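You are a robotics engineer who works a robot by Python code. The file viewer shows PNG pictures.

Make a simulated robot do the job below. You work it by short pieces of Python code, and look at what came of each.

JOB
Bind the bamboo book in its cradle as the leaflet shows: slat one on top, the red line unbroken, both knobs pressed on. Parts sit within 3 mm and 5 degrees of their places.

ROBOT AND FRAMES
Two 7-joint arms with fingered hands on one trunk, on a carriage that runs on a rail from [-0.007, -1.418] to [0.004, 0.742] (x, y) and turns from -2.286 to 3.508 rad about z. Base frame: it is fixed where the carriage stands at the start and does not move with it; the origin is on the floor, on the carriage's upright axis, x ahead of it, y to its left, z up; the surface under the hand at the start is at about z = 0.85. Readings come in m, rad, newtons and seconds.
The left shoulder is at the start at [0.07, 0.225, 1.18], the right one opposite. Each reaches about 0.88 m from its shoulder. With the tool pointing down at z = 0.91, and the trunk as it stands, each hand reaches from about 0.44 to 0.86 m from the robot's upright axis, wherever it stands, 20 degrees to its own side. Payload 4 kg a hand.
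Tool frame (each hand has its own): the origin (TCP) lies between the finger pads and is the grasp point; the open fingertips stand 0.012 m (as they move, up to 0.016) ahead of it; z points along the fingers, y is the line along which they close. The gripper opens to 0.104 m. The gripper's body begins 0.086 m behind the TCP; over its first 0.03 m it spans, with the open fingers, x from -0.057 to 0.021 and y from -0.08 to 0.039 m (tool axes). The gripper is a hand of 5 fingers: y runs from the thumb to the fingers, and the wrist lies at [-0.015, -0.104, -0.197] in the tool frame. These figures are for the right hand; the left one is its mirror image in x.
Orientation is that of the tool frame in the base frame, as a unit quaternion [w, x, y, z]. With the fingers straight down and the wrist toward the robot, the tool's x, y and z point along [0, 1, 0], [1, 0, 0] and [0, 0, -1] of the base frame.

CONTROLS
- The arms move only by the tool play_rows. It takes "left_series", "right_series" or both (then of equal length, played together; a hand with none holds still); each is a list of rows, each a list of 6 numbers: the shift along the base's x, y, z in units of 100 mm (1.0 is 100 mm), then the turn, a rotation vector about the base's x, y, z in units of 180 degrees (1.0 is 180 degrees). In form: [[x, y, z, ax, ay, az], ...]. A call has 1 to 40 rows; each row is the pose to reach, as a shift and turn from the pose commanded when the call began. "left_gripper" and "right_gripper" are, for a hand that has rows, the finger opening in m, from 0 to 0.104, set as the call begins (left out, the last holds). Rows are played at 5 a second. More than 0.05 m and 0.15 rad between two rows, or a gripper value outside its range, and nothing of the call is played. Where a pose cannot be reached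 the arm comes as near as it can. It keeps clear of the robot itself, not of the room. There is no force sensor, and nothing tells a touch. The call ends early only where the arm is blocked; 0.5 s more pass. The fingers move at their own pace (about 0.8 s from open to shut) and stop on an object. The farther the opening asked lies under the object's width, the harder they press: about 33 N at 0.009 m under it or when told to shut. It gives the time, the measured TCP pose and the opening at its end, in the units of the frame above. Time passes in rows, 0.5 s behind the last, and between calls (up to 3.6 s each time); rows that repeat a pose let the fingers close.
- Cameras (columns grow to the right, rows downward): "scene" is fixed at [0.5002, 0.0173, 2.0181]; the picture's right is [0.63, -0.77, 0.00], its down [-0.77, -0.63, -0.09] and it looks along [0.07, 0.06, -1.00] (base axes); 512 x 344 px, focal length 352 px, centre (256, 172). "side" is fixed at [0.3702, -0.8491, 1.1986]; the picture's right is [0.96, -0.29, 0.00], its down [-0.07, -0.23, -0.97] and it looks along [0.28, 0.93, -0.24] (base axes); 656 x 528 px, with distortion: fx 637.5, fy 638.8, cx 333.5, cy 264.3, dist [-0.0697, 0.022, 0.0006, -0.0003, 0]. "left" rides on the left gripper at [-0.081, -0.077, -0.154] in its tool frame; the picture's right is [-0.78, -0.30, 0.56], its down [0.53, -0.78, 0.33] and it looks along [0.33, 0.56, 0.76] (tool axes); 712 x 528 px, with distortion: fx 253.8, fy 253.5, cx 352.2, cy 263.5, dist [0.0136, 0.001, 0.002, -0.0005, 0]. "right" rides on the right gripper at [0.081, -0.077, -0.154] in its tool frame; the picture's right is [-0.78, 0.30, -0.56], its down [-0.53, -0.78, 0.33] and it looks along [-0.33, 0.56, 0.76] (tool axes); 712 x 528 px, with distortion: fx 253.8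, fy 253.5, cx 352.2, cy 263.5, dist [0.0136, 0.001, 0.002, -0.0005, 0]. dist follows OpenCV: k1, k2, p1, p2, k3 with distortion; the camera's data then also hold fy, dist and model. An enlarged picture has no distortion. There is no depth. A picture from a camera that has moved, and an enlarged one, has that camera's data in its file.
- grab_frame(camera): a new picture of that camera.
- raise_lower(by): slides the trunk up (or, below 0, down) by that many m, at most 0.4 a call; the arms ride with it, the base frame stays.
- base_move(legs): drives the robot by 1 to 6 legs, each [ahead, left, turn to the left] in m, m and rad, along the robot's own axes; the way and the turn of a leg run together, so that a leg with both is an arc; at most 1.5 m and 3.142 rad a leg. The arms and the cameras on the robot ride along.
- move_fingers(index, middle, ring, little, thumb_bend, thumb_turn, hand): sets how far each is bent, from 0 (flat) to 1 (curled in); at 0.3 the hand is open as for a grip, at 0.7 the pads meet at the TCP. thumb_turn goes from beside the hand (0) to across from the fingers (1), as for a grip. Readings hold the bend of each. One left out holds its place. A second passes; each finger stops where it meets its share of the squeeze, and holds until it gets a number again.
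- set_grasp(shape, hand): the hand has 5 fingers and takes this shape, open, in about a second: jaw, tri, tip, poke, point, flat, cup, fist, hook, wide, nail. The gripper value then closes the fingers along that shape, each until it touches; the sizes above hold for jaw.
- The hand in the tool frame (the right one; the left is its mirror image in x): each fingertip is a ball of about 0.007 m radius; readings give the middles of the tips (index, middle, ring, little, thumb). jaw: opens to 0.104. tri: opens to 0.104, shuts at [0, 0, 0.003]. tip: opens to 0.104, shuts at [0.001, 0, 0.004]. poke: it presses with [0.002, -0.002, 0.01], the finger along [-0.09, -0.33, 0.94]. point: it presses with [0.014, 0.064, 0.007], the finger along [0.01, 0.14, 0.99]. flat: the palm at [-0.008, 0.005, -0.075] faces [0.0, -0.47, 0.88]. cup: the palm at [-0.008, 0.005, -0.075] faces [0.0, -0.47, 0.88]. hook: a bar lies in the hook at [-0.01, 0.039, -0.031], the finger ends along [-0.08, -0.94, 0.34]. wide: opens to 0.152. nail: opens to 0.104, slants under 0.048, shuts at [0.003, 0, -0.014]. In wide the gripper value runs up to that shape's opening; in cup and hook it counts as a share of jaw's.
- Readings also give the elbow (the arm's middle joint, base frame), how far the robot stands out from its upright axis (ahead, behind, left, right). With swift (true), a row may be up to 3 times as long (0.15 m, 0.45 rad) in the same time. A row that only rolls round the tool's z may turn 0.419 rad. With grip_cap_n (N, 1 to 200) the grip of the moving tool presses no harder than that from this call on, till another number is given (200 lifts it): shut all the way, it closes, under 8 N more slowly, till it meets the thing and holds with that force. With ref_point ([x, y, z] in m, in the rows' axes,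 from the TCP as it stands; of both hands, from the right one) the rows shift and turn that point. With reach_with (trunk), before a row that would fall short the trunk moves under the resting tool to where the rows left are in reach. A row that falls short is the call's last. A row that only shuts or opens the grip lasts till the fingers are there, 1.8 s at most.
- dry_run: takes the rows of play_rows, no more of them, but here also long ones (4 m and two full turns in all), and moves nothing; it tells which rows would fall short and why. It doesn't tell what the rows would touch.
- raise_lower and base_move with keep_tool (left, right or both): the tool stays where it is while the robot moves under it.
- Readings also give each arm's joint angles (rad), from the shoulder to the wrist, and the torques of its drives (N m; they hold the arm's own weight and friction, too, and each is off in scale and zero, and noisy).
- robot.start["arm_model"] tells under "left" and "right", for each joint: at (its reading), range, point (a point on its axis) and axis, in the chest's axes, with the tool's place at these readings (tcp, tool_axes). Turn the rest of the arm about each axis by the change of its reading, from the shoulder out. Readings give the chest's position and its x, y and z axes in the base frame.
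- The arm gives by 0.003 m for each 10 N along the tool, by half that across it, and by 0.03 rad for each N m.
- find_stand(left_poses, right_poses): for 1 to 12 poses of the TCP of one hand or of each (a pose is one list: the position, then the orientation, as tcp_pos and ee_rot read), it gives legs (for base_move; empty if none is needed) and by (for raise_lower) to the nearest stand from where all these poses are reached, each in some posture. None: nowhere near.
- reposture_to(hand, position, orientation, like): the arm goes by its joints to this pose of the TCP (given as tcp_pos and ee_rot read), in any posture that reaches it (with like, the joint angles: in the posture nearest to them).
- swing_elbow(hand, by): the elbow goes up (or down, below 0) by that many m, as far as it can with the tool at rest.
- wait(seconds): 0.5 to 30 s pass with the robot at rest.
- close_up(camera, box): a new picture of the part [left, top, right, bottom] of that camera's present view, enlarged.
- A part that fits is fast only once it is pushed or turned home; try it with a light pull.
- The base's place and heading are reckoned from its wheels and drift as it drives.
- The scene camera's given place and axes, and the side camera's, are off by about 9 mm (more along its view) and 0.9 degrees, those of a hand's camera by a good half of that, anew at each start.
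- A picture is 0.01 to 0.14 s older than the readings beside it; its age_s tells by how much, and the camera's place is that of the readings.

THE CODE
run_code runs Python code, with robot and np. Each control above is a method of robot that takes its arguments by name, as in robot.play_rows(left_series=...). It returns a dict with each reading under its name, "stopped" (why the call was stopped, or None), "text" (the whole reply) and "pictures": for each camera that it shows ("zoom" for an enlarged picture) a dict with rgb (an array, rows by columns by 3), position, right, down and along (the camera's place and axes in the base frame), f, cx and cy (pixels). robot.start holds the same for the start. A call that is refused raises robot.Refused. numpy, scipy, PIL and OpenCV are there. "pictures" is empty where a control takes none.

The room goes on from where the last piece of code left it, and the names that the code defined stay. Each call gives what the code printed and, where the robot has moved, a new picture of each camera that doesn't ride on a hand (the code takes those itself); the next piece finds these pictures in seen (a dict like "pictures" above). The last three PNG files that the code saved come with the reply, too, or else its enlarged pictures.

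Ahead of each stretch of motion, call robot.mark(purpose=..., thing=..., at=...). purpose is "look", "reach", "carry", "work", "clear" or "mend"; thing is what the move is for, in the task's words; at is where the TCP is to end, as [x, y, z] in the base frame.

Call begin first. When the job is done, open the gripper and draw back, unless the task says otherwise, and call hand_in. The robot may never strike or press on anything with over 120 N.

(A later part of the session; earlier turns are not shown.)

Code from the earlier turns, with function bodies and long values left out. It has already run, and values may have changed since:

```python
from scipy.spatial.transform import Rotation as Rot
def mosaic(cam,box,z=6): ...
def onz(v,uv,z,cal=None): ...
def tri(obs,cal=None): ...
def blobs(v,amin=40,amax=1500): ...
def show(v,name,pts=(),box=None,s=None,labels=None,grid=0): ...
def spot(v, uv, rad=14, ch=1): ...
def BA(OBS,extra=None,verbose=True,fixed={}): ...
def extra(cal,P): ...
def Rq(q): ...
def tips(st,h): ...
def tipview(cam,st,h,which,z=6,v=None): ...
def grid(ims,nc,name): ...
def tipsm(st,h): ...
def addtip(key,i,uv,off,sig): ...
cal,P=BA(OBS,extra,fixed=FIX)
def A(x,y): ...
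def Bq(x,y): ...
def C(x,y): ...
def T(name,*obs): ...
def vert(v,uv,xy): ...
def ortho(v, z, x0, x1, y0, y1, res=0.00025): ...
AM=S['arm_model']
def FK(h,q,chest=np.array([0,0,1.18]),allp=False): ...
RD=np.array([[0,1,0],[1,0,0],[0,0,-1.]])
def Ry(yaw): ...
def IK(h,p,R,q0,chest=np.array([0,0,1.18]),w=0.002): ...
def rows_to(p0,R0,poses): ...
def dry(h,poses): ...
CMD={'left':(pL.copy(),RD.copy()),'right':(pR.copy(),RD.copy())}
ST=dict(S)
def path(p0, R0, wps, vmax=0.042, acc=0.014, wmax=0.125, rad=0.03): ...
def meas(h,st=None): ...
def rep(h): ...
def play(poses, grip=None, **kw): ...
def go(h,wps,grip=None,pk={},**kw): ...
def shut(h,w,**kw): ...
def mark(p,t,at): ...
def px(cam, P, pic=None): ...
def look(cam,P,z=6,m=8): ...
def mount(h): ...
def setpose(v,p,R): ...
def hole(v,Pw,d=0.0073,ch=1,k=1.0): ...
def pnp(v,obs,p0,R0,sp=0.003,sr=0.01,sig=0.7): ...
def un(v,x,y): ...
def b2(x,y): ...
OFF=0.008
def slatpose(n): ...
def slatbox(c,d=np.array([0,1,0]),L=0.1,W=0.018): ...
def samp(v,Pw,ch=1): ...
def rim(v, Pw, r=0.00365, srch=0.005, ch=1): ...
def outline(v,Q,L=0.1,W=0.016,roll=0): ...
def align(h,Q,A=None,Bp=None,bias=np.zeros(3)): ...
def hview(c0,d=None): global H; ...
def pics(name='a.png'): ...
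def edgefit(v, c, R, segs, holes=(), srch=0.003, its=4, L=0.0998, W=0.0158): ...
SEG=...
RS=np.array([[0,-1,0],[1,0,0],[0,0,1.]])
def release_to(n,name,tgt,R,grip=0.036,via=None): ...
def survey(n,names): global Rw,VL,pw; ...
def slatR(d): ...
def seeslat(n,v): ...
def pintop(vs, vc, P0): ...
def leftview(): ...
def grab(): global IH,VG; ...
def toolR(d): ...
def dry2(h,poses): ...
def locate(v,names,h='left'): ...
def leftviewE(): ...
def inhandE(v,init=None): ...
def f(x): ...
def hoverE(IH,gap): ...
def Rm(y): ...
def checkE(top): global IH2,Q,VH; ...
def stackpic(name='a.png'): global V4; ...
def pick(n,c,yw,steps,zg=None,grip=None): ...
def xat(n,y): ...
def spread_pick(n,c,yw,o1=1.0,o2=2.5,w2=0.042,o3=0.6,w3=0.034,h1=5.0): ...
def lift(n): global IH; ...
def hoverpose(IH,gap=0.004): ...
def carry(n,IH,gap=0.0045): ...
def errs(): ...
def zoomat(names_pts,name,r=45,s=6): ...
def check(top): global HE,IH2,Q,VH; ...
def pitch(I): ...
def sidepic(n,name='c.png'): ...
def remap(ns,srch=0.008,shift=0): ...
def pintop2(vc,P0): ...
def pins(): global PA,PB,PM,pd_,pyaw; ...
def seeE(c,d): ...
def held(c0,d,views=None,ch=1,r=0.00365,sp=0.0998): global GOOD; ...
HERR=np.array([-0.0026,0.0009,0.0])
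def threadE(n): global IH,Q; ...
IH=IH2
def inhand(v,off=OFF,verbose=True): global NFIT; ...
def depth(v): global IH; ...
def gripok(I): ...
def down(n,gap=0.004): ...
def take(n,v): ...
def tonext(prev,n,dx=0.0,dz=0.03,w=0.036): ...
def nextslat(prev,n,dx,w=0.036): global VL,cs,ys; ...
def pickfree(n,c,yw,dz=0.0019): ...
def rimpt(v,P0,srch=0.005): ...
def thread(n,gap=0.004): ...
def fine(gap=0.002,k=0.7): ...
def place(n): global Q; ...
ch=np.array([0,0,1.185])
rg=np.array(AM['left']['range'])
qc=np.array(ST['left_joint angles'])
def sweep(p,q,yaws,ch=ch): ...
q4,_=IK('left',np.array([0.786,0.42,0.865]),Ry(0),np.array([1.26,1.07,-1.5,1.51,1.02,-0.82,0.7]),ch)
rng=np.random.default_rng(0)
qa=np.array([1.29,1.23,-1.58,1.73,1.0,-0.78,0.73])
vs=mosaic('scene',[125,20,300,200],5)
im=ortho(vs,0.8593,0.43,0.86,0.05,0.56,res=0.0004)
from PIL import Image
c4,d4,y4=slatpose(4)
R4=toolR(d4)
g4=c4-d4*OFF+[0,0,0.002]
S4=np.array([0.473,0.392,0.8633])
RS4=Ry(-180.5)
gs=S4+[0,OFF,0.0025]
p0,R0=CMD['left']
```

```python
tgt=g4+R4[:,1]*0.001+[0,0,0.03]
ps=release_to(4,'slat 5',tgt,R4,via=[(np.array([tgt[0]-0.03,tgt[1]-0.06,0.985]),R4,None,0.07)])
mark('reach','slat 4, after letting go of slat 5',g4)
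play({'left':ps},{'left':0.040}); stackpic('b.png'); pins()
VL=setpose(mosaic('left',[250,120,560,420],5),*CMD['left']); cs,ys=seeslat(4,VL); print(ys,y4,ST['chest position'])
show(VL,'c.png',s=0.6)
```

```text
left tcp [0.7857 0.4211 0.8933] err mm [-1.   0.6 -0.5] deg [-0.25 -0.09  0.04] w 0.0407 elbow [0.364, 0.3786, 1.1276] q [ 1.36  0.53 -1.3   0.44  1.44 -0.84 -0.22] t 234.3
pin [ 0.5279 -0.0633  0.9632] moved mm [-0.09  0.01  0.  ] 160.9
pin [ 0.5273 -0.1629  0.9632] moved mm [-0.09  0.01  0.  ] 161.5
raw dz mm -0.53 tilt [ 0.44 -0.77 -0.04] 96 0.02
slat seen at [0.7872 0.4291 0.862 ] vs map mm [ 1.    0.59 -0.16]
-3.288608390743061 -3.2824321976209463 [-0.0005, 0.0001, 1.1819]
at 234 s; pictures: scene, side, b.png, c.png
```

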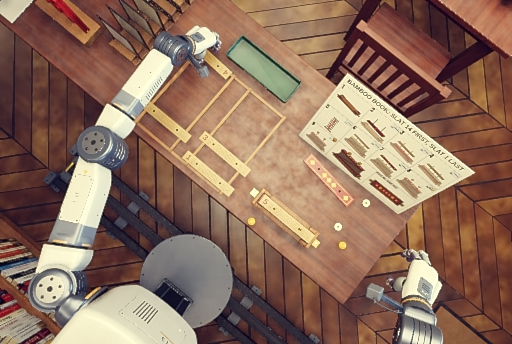

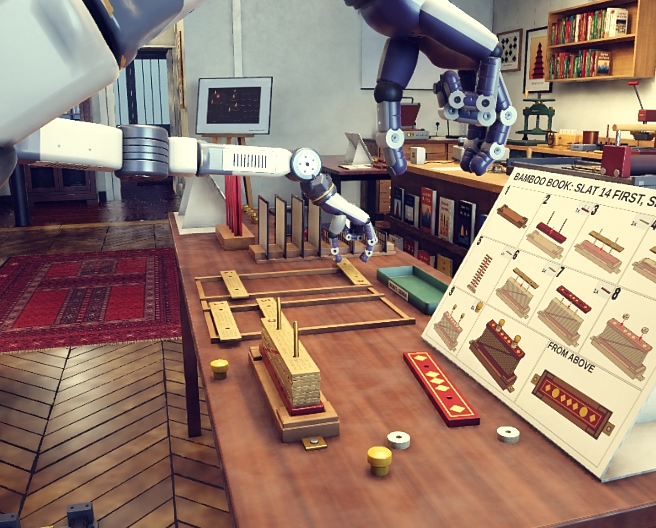

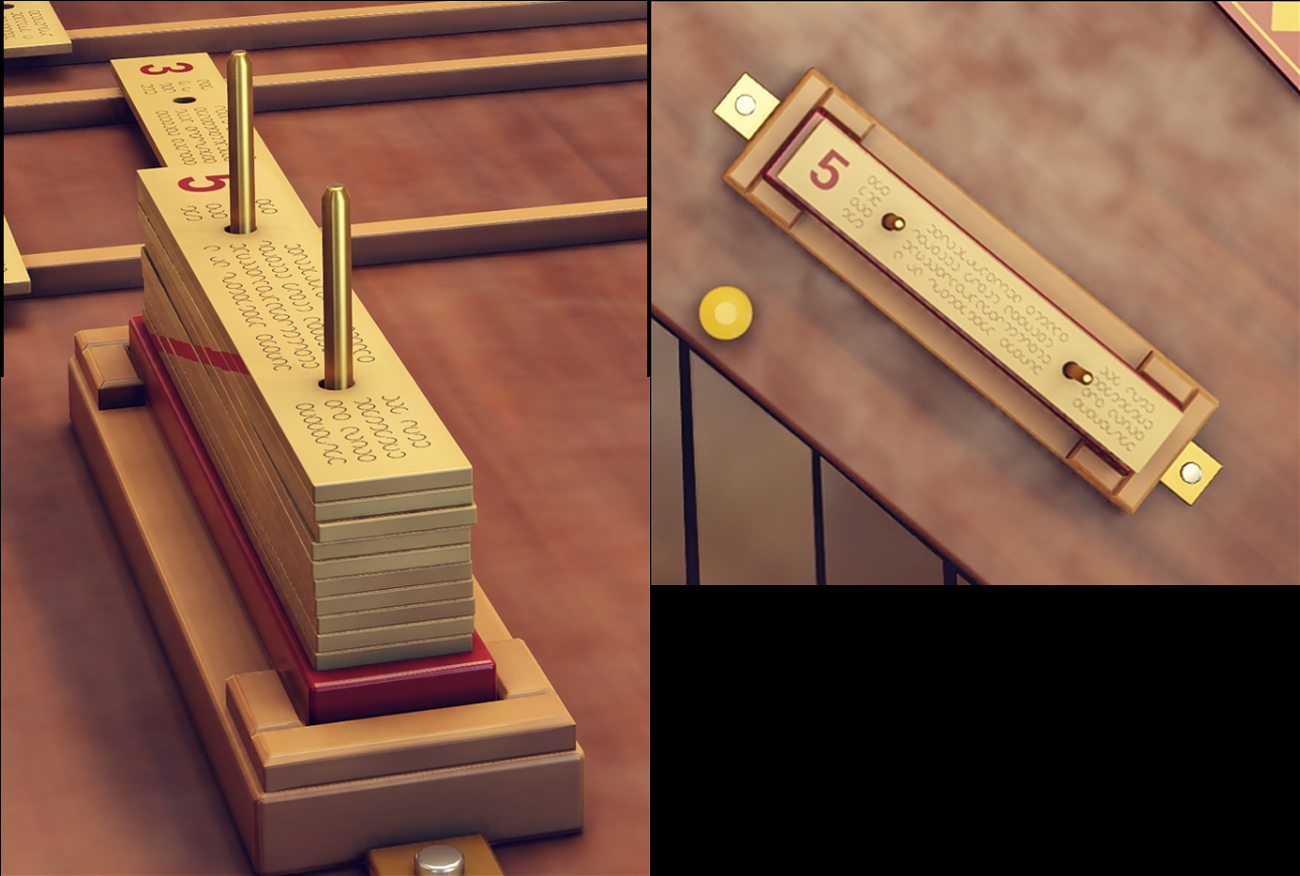

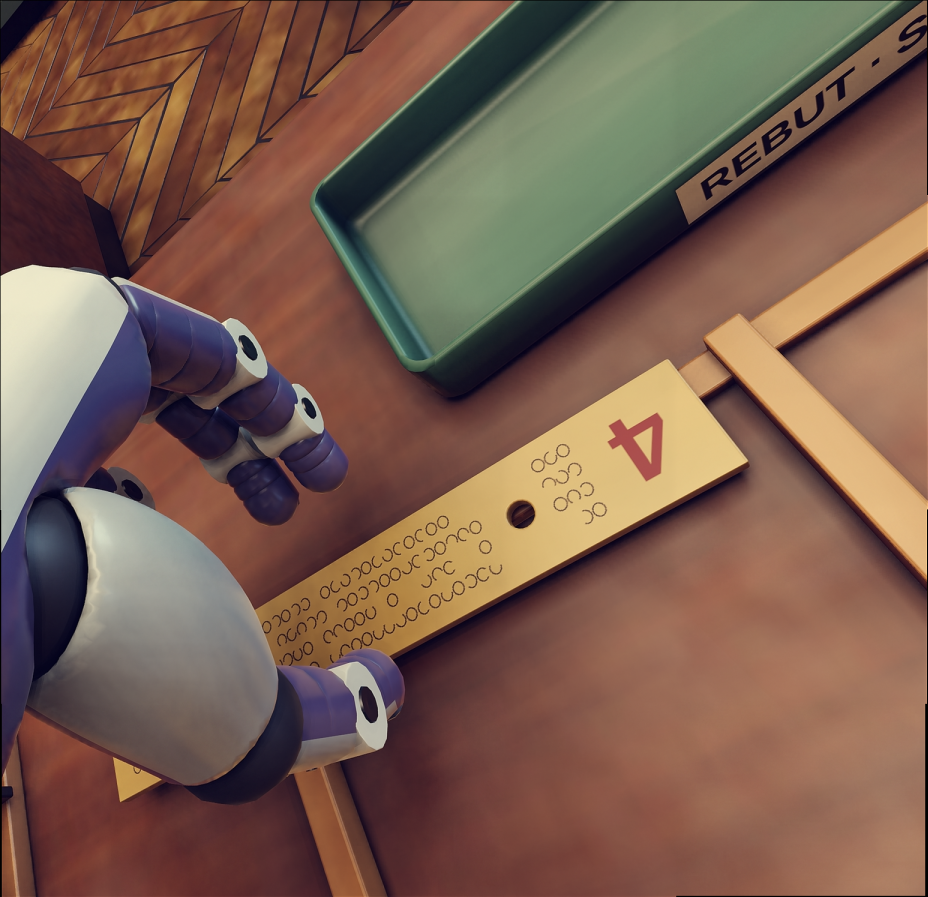

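```python
g=cs-d4*OFF+[0,0,0.0019]
go('left',[(g+[0,0,0.014],R4,0.012,0.006),(g,R4,0.005)])
v=leftview(); inhand(v)
ok=depth(v); print(ok)
if ok:
    grab(); print(gripok(IH))
```

```text
left tcp [0.7873 0.4204 0.8638] err mm [ 0.6 -0.7  0.2] deg [-0.25 -0.09  0.04] w 0.0407 elbow [0.3715, 0.3621, 1.1125] q [ 1.32  0.48 -1.26  0.33  1.46 -0.79 -0.3 ] t 235.8
in hand: centre mm [ 0.04  9.29 -2.39] deg [ 0.45 -0.55 -0.06] 99 0.03
True
left tcp [0.7873 0.4205 0.8637] err mm [ 0.6 -0.6  0.1] deg [-0.09 -0.1   0.12] w 0.0274 elbow [0.3715, 0.3621, 1.1125] q [ 1.32  0.48 -1.26  0.33  1.46 -0.79 -0.3 ] t 236.9
in hand: centre mm [-0.52  8.87 -2.24] deg [ 0.42 -0.25  1.38] 99 0.03
True
at 237 s; pictures: scene, side, 1903_zoom.png, 1904_zoom.png, 1905_zoom.png
```

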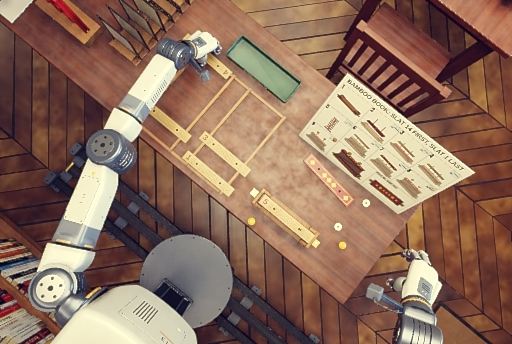

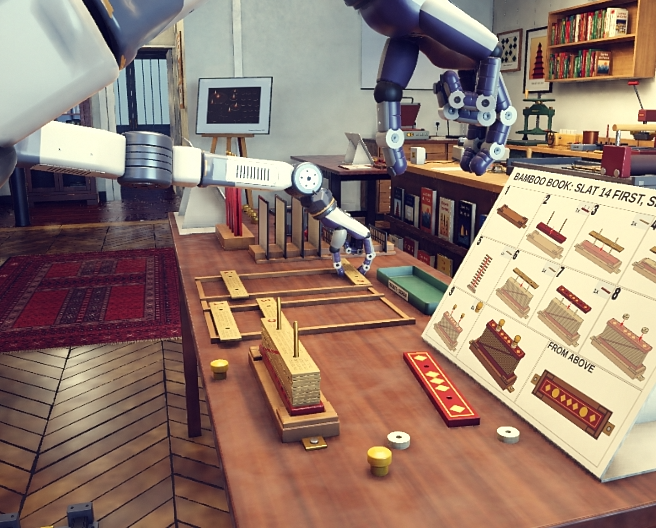

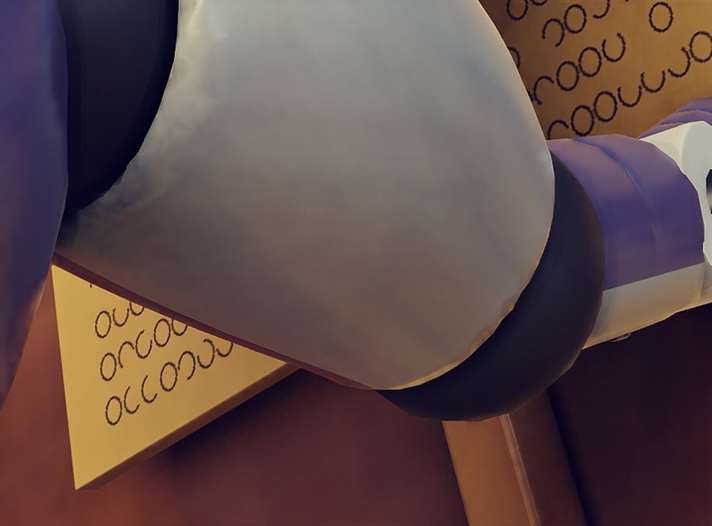

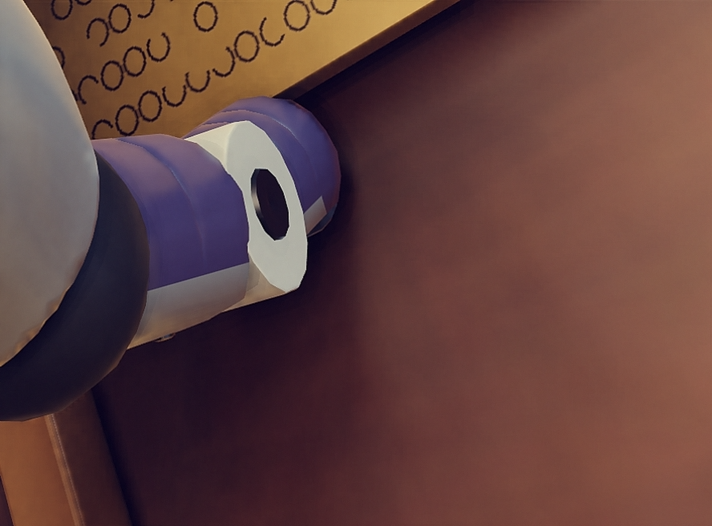

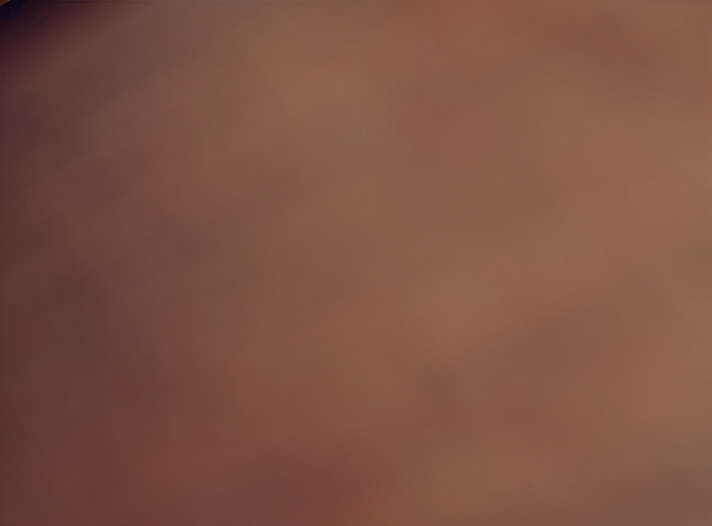

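```python
p0,R0=CMD['left']
mark('carry','slat 4, turned end for end, to the near end of the rack for a new grip',gs)
go('left',[(p0+[-0.002,0,0.02],R0,0.008)])
IH=inhand(leftview()); ok=gripok(IH); print(ok)
if ok:
    yin=np.degrees(Rot.from_matrix(IH[1]@RS.T).as_rotvec())[2]
    RS4=Ry(-180.5-yin); gs=S4-RS4@RD.T@IH[0]; print(yin,gs)
    go('left',[(np.array([0.68,0.41,0.912]),Ry(-25),None,0.05),(np.array([0.56,0.40,0.915]),Ry(-90),None,0.05),(np.array([0.485,0.40,0.905]),Ry(-155),None,0.02),(gs+[0,0,0.018],RS4,0.02)])
    v=leftview(); IH=inhand(v)
    H={'scene':look('scene',slatbox(S4,np.array([0,1.,0])),m=16),'side':look('side',slatbox(S4,np.array([0,1.,0])),m=30)}; pics(); show(v,'c.png',s=0.6)
```

```text
left tcp [0.783  0.4217 0.8839] err mm [-1.7  0.6  0.3] deg [-0.09 -0.1   0.12] w 0.0271 elbow [0.3667, 0.383, 1.1211] q [ 1.34  0.53 -1.28  0.44  1.42 -0.82 -0.22] t 238.0
in hand: centre mm [-0.81  9.   -2.17] deg [-0.31 -0.37  1.58] 99 0.03
True
1.5790673951047343 [0.4725 0.401  0.8655]
left tcp [0.4711 0.4006 0.8828] err mm [-1.4 -0.4 -0.7] deg [-0.08  0.24  0.13] w 0.0257 elbow [0.2812, 0.4903, 1.1504] q [ 1.44  0.95 -1.67  1.36  1.78 -1.95 -2.74] t 244.7
in hand: centre mm [-0.86  9.06 -2.87] deg [-2.14  0.12  0.93] 82 0.04
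at 245 s; pictures: scene, side, a.png, c.png
```

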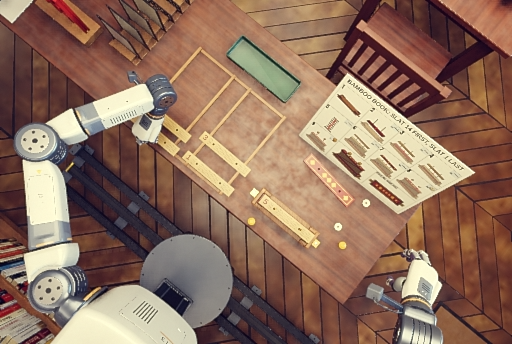

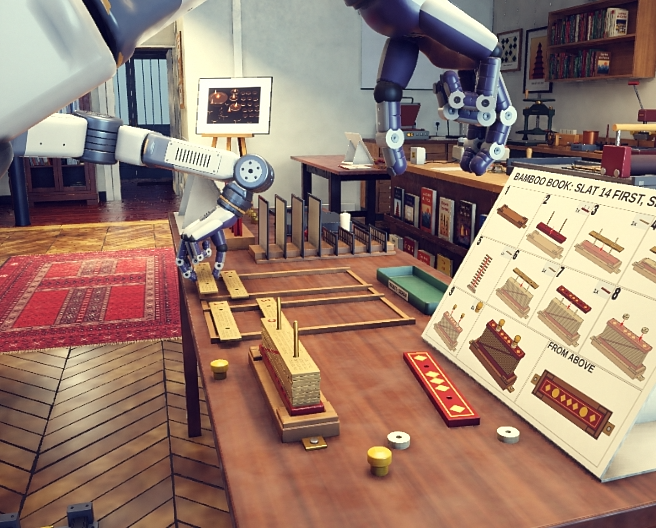

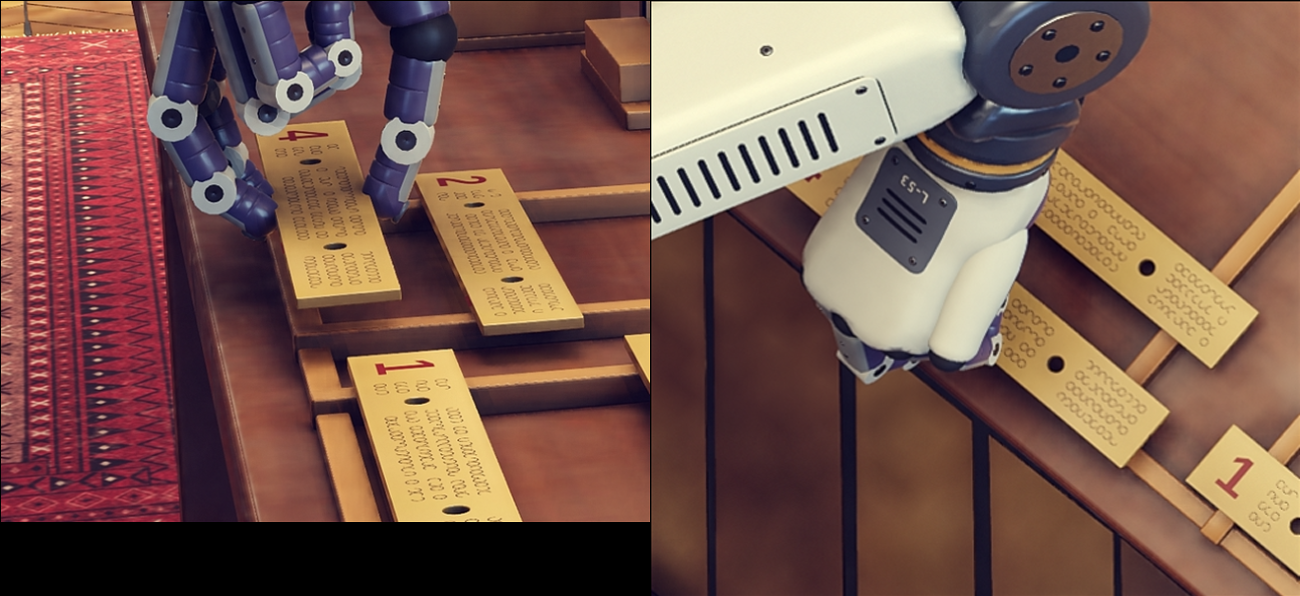

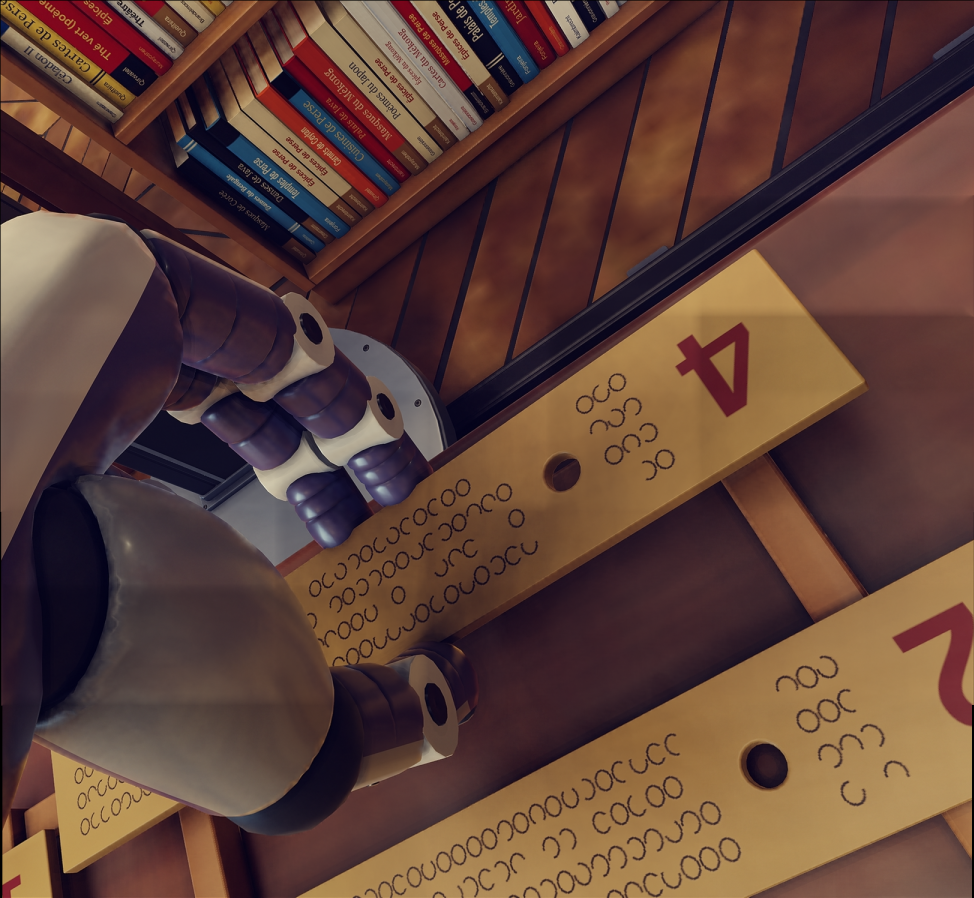

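```python
Q4=held(S4+[0,0,0.017],np.array([0.0087,1,0]))
p,Rc=CMD['left']; cpred=p+Rc@RD.T@IH[0]; dpred=(Rc@RD.T@IH[1])[:,0]; print('pred',cpred,dpred)
```

```text
holes [0.4713 0.4445 0.8837] [0.4725 0.3442 0.8789] n 4 res 21.5 vs pins mm [-56.66 507.78 -79.54] [-54.76 507.08 -84.33]
pred [0.473  0.3919 0.8806] [-0.02   -0.9991 -0.0373]
at 245 s; pictures: none, as the robot has not moved
```

```python
t=np.array([-0.0105,-1,0]); t/=np.linalg.norm(t); ax=np.cross(dpred,t); D=Rot.from_rotvec(ax/np.linalg.norm(ax)*np.arcsin(np.linalg.norm(ax))).as_matrix()
ct=np.array([0.4725,0.3905,0.8633]); p1=ct+D@(p-cpred); R1=D@Rc; print(p1)
go('left',[(p1+[0,0,0.008],R1,0.006,0.003),(p1,R1,0.003)])
v=leftview(); inhand(v); print(ST['left_joint torques'])
H={'scene':look('scene',slatbox(S4,np.array([0,1.,0])),m=16),'side':look('side',slatbox(S4,np.array([0,1.,0])),m=30)}; pics()
Q4=held(S4,np.array([0.0087,1,0]))
```

```text
[0.4719 0.3997 0.8658]
left tcp [0.4709 0.3999 0.8652] err mm [-1.   0.2 -0.6] deg [ 0.03 -0.31  0.08] w 0.0257 elbow [0.2831, 0.4889, 1.1417] q [ 1.4   0.95 -1.66  1.34  1.79 -1.91 -2.77] t 246.1
in hand: centre mm [-0.85  9.05 -2.83] deg [-1.89  0.2   0.93] 85 0.04
[13.86, 2.18, 8.34, 1.53, 0.13, -0.51, -0.2]
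  no hole scene 0 [20.08    0.0034  0.0004]
holes [0.4735 0.4419 0.8644] [0.4726 0.3421 0.8639] n 3 res 0.82 vs pins mm [-54.48 505.23 -98.82] [-54.62 505.   -99.32]
at 246 s; pictures: scene, side, a.png
```

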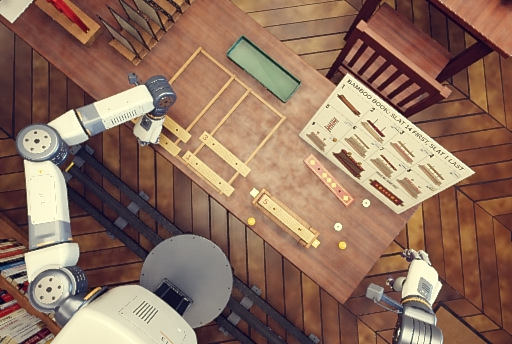

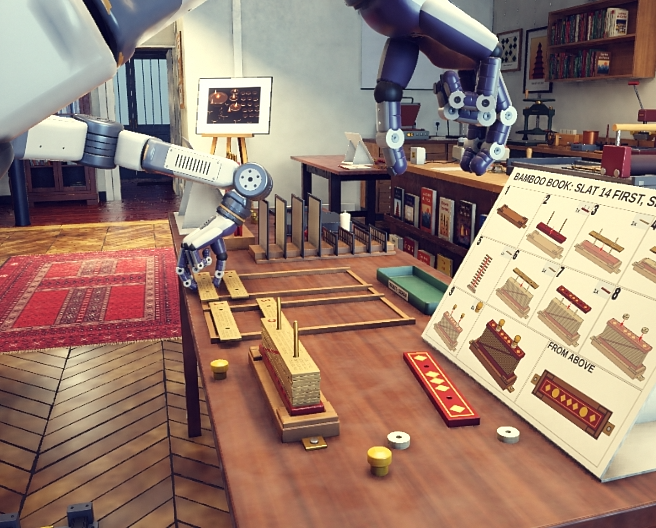

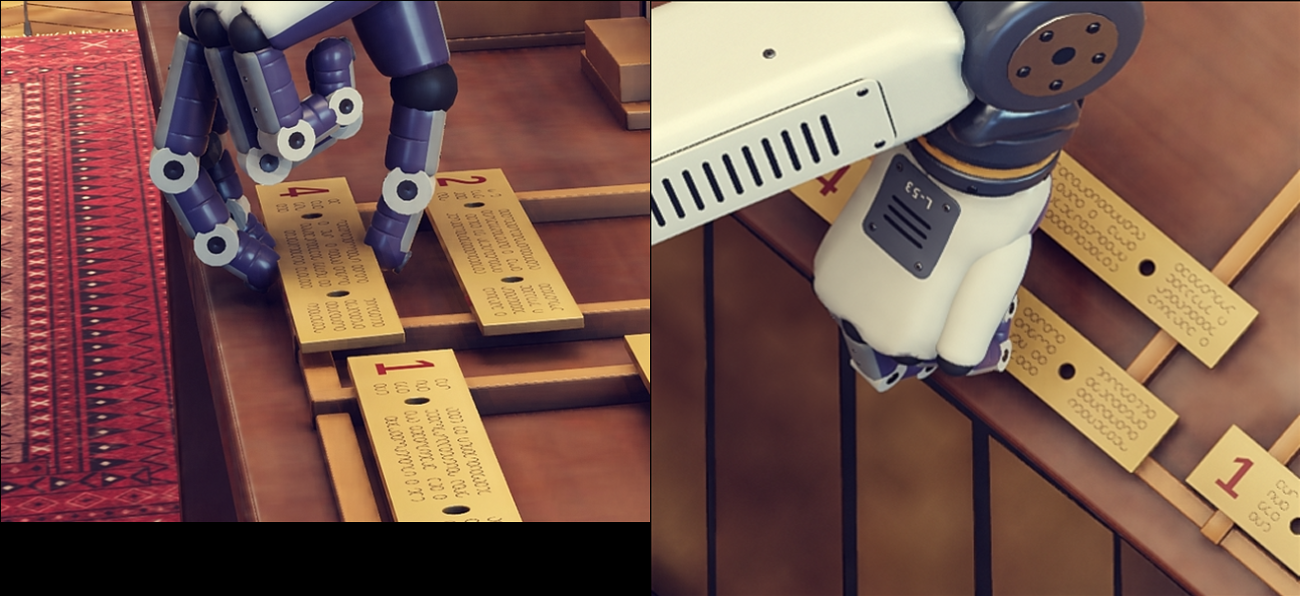

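```python
P['4a']=np.array([*Q4[0,:2],0.8633]); P['4b']=np.array([*Q4[1,:2],0.8633])
c,d,yw=slatpose(4); R=Ry(yw); g=c-d*OFF; g[2]=0.8655; p0,R0=CMD['left']
mark('reach','slat 4 anew, from the other side',g)
ps=[CMD['left']]+path(p0,R0,[(p0+[0,0,0.022],R0,0.012,0.008),(np.array([0.474,0.392,0.903]),Ry(-90),None,0.01),(g+[0,0,0.03],R,None)],wmax=0.145)
play({'left':ps},{'left':0.036})
VL=setpose(mosaic('left',[250,120,560,420],5),*CMD['left']); cs,ys=seeslat(4,VL); print(ys,yw)
show(VL,'c.png',s=0.6)
```

```text
left tcp [0.4732 0.3842 0.8969] err mm [0.2 0.2 1.4] deg [ 0.08 -0.08  0.15] w 0.0357 elbow [0.1082, 0.5659, 1.1743] q [ 1.23  1.52 -1.52  2.12  0.91 -0.84  0.86] t 252.5
raw dz mm -0.8 tilt [ 0.19 -0.76 -0.34] 98 0.02
slat seen at [0.4729 0.3917 0.8631] vs map mm [-0.14 -0.29 -0.24]
-0.8082413150713124 -0.47026734697523564
at 252 s; pictures: scene, side, c.png
```

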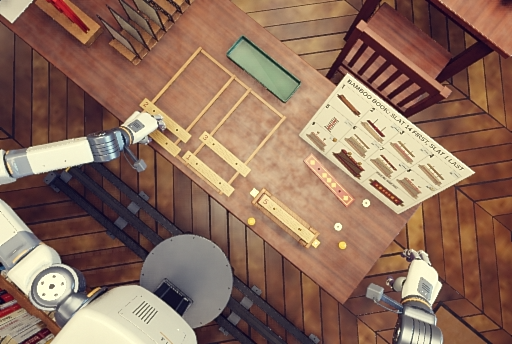

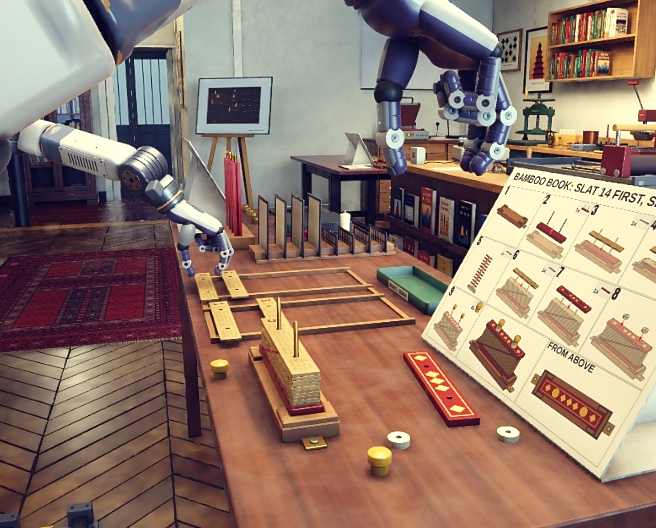

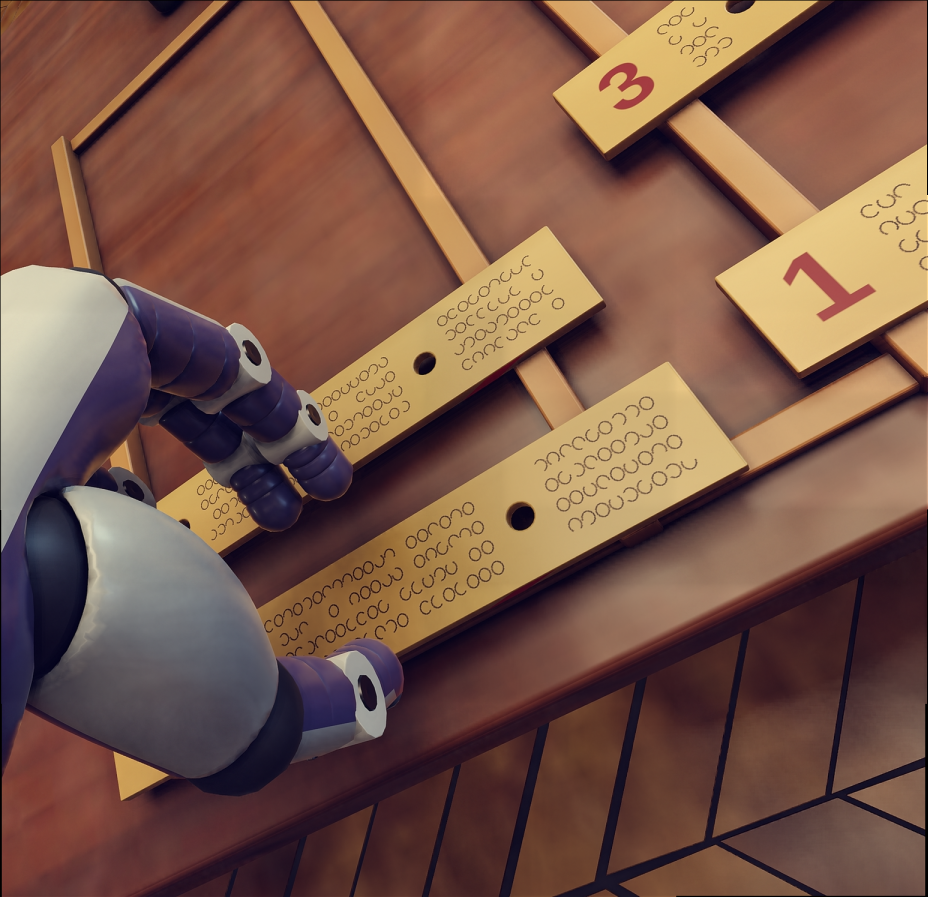

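```python
v=pickfree(4,cs,ys,dz=0.0016); ok=take(4,v); print(ok)
```

```text
left tcp [0.4716 0.3839 0.8653] err mm [-1.2  0.2  0.6] deg [-0.   -0.16 -0.16] w 0.0357 elbow [0.1134, 0.5626, 1.1683] q [ 1.17  1.5  -1.56  2.09  0.82 -0.77  0.91] t 253.7
in hand: centre mm [ 1.04  8.56 -2.57] deg [ 0.13 -0.67  0.21] 99 0.03
left tcp [0.4715 0.3838 0.8652] err mm [-1.3  0.1  0.5] deg [-0.   -0.16 -0.16] w 0.0249 elbow [0.1127, 0.5624, 1.1661] q [ 1.17  1.5  -1.56  2.09  0.82 -0.77  0.91] t 255.0
in hand: centre mm [ 0.31  8.97 -2.38] deg [ 0.12 -0.59  0.74] 99 0.02
left tcp [0.4714 0.3833 0.8839] err mm [-1.4 -0.4 -0.8] deg [ 0.08 -0.08 -0.  ] w 0.0259 elbow [0.1054, 0.5645, 1.1702] q [ 1.2   1.52 -1.52  2.12  0.88 -0.81  0.86] t 256.0
in hand: centre mm [ 0.44  9.09 -2.61] deg [0.45 0.13 0.2 ] 99 0.04
left tcp [ 0.529  -0.1225  0.9744] err mm [-0.7  0.6 -0. ] deg [ 0.2  -0.08 -0.38] w 0.026 elbow [0.4098, 0.2153, 1.1672] q [ 1.51  0.03 -1.55  1.62  0.86 -1.59  1.56] t 260.4
holes [ 0.5276 -0.0638  0.972 ] [ 0.526  -0.1635  0.9724] n 4 res 0.99 vs pins mm [-0.33 -0.49  8.71] [-1.24 -0.61  9.17]
in hand: centre mm [ 0.2   8.66 -2.76] deg [-0.02 -0.81 -0.06] 90 0.05
hand err mm [-3.14  0.78  0.59] yaw -0.26
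correct mm [0.78 0.55 0.  ] deg [ 0.26 -0.    0.53]
left tcp [ 0.5295 -0.1223  0.9722] err mm [-0.8  0.4  0.8] deg [-0.   -0.08 -0.07] w 0.026 elbow [0.4092, 0.2088, 1.1647] q [ 1.51  0.02 -1.56  1.61  0.86 -1.58  1.57] t 261.3
holes [ 0.5278 -0.0636  0.9695] [ 0.5271 -0.1634  0.9701] n 4 res 1.23 vs pins mm [-0.16 -0.32  6.3 ] [-0.14 -0.48  6.82]
in hand: centre mm [ 0.1   8.63 -2.5 ] deg [ 0.25 -0.82  0.05] 93 0.07
hand err mm [-2.95  0.54  0.89] yaw -0.26
bias mm [0.12 0.29 0.  ]
left tcp [ 0.5306 -0.1233  0.9621] err mm [ 0.2 -0.9  2.2] deg [ 0.08 -0.16 -0.31] w 0.026 elbow [0.4084, 0.2108, 1.1604] q [ 1.49  0.03 -1.58  1.61  0.84 -1.57  1.58] t 262.6
holes [ 0.5283 -0.0634  0.958 ] [ 0.5275 -0.1631  0.9585] n 4 res 1.59 vs pins mm [ 0.4  -0.05 -5.3 ] [ 0.28 -0.23 -4.71]
in hand: centre mm [-0.07  8.7  -2.16] deg [ 0.14 -0.45  0.02] 91 0.05
hand err mm [-2.41  0.44  0.55] yaw -0.3
left tcp [ 0.5297 -0.1224  0.9299] err mm [-0.5 -0.1 -0.8] deg [ 0.08 -0.16 -0.31] w 0.026 elbow [0.4074, 0.2145, 1.1446] q [ 1.44  0.03 -1.61  1.6   0.79 -1.54  1.6 ] t 263.8
True
at 264 s; pictures: scene, side, a.png, c.png
```

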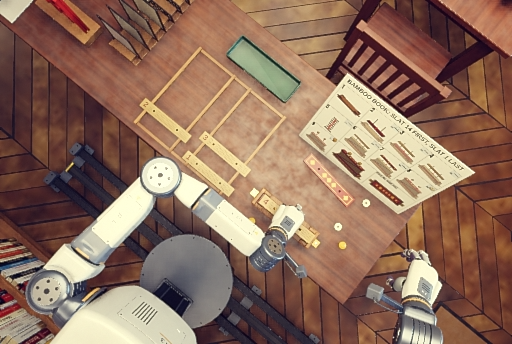

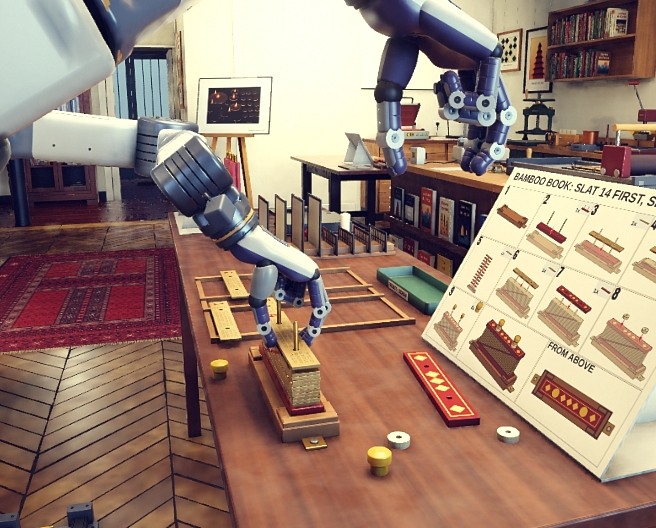

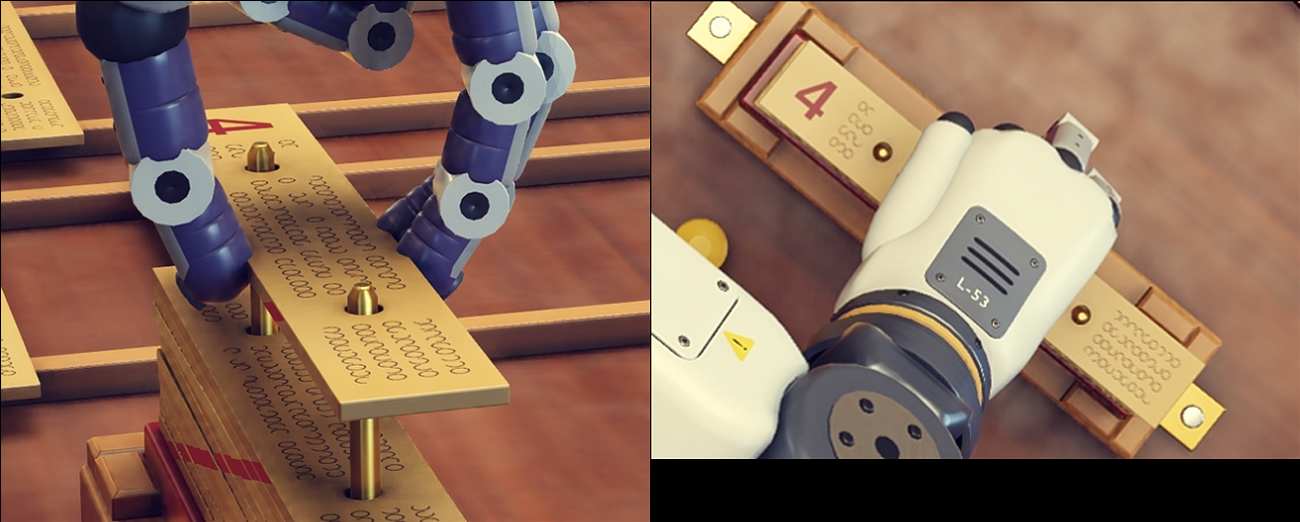

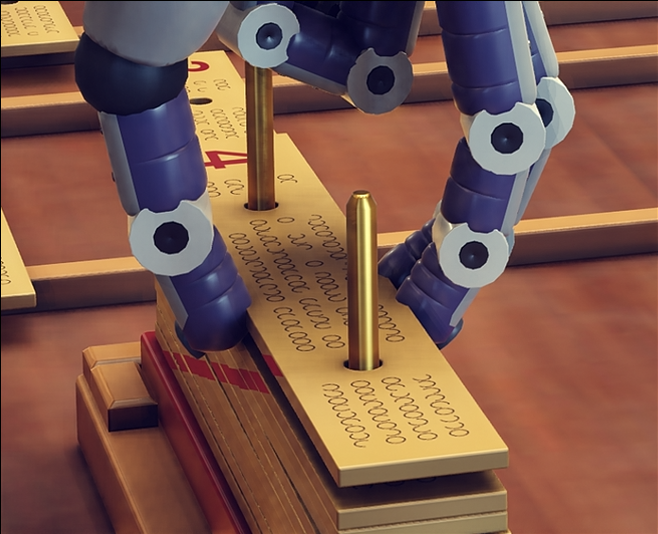

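```python
remap([3,1,2])
ok=nextslat(4,3,0.0015,w=0.041); print(ok)
if ok:
    v=pickfree(3,cs,ys,dz=0.0016); ok=take(3,v); print(ok)
```

```text
3 [-0. -0.] [-0. -0.]
1 [-0. -0.] [0.  0.1]
2 [-0.  -0.1] [-0.  -0.1]
left tcp [0.5674 0.1631 0.8951] err mm [-0.6  0.  -0.4] deg [ 0.08  0.08 -0.22] w 0.0398 elbow [0.3101, 0.4571, 1.1347] q [ 1.34  0.82 -1.58  1.93  0.74 -1.2   1.25] t 268.1
pin [ 0.5279 -0.0633  0.9632] moved mm [0. 0. 0.] 160.3
pin [ 0.5273 -0.1629  0.9632] moved mm [0. 0. 0.] 167.1
raw dz mm -0.13 tilt [ 0.21 -0.9   0.18] 98 0.04
slat seen at [0.568  0.1704 0.8632] vs map mm [ 1.32 -0.72 -0.04]
-1.0534172033474312 -1.2399490126504435
True
left tcp [0.5663 0.1619 0.8647] err mm [-1.6 -0.5 -0.1] deg [0.   0.   0.08] w 0.0398 elbow [0.3093, 0.4538, 1.1173] q [ 1.27  0.8  -1.6   1.9   0.67 -1.17  1.29] t 269.6
in hand: centre mm [ 0.73  8.76 -1.94] deg [ 0.22 -0.71 -0.32] 99 0.05
left tcp [0.5663 0.1617 0.8647] err mm [-1.6 -0.7 -0.1] deg [0.   0.   0.08] w 0.0269 elbow [0.3093, 0.4538, 1.1173] q [ 1.27  0.8  -1.6   1.9   0.67 -1.17  1.29] t 270.5
in hand: centre mm [ 0.09  9.12 -1.57] deg [ 0.28 -0.45  0.15] 99 0.06
left tcp [0.5674 0.162  0.8856] err mm [-0.5 -0.4  0.8] deg [0.   0.   0.08] w 0.0267 elbow [0.3086, 0.4585, 1.1256] q [ 1.3   0.81 -1.57  1.92  0.71 -1.2   1.27] t 271.6
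in hand: centre mm [ 0.75  9.11 -1.27] deg [ 0.38 -0.3   0.56] 99 0.04
left tcp [ 0.5287 -0.1245  0.9743] err mm [-0.6 -1.4  1.2] deg [0.13 0.08 0.14] w 0.0267 elbow [0.4109, 0.2165, 1.1616] q [ 1.49  0.03 -1.54  1.62  0.84 -1.59  1.56] t 274.8
holes [ 0.5278 -0.0638  0.9721] [ 0.5271 -0.1635  0.9723] n 4 res 1.55 vs pins mm [-0.13 -0.47  8.85] [-0.14 -0.63  9.1 ]
in hand: centre mm [ 0.82  9.13 -1.24] deg [ 0.33 -0.27  0.52] 98 0.03
hand err mm [-2.81  0.33  0.45] yaw 0.03
bias mm [0.2  0.29 0.  ]
left tcp [ 0.5275 -0.123   0.9582] err mm [-2.  -0.2 -0.9] deg [0.13 0.08 0.13] w 0.0266 elbow [0.4094, 0.2146, 1.1536] q [ 1.47  0.03 -1.56  1.61  0.82 -1.57  1.57] t 276.6
holes [ 0.5278 -0.0628  0.958 ] [ 0.5272 -0.1626  0.958 ] n 4 res 1.24 vs pins mm [-0.08  0.5  -5.21] [-0.02  0.32 -5.29]
in hand: centre mm [ 0.76  9.09 -1.07] deg [ 0.43 -0.09  0.51] 97 0.01
hand err mm [-2.86  1.04  0.03] yaw 0.08
left tcp [ 0.5284 -0.1225  0.9328] err mm [-1.1  0.5 -1.3] deg [0.13 0.08 0.13] w 0.0263 elbow [0.4049, 0.215, 1.1439] q [ 1.45  0.03 -1.61  1.6   0.8  -1.54  1.59] t 277.6
True
at 278 s; pictures: scene, side, b.png, a.png, c.png
```

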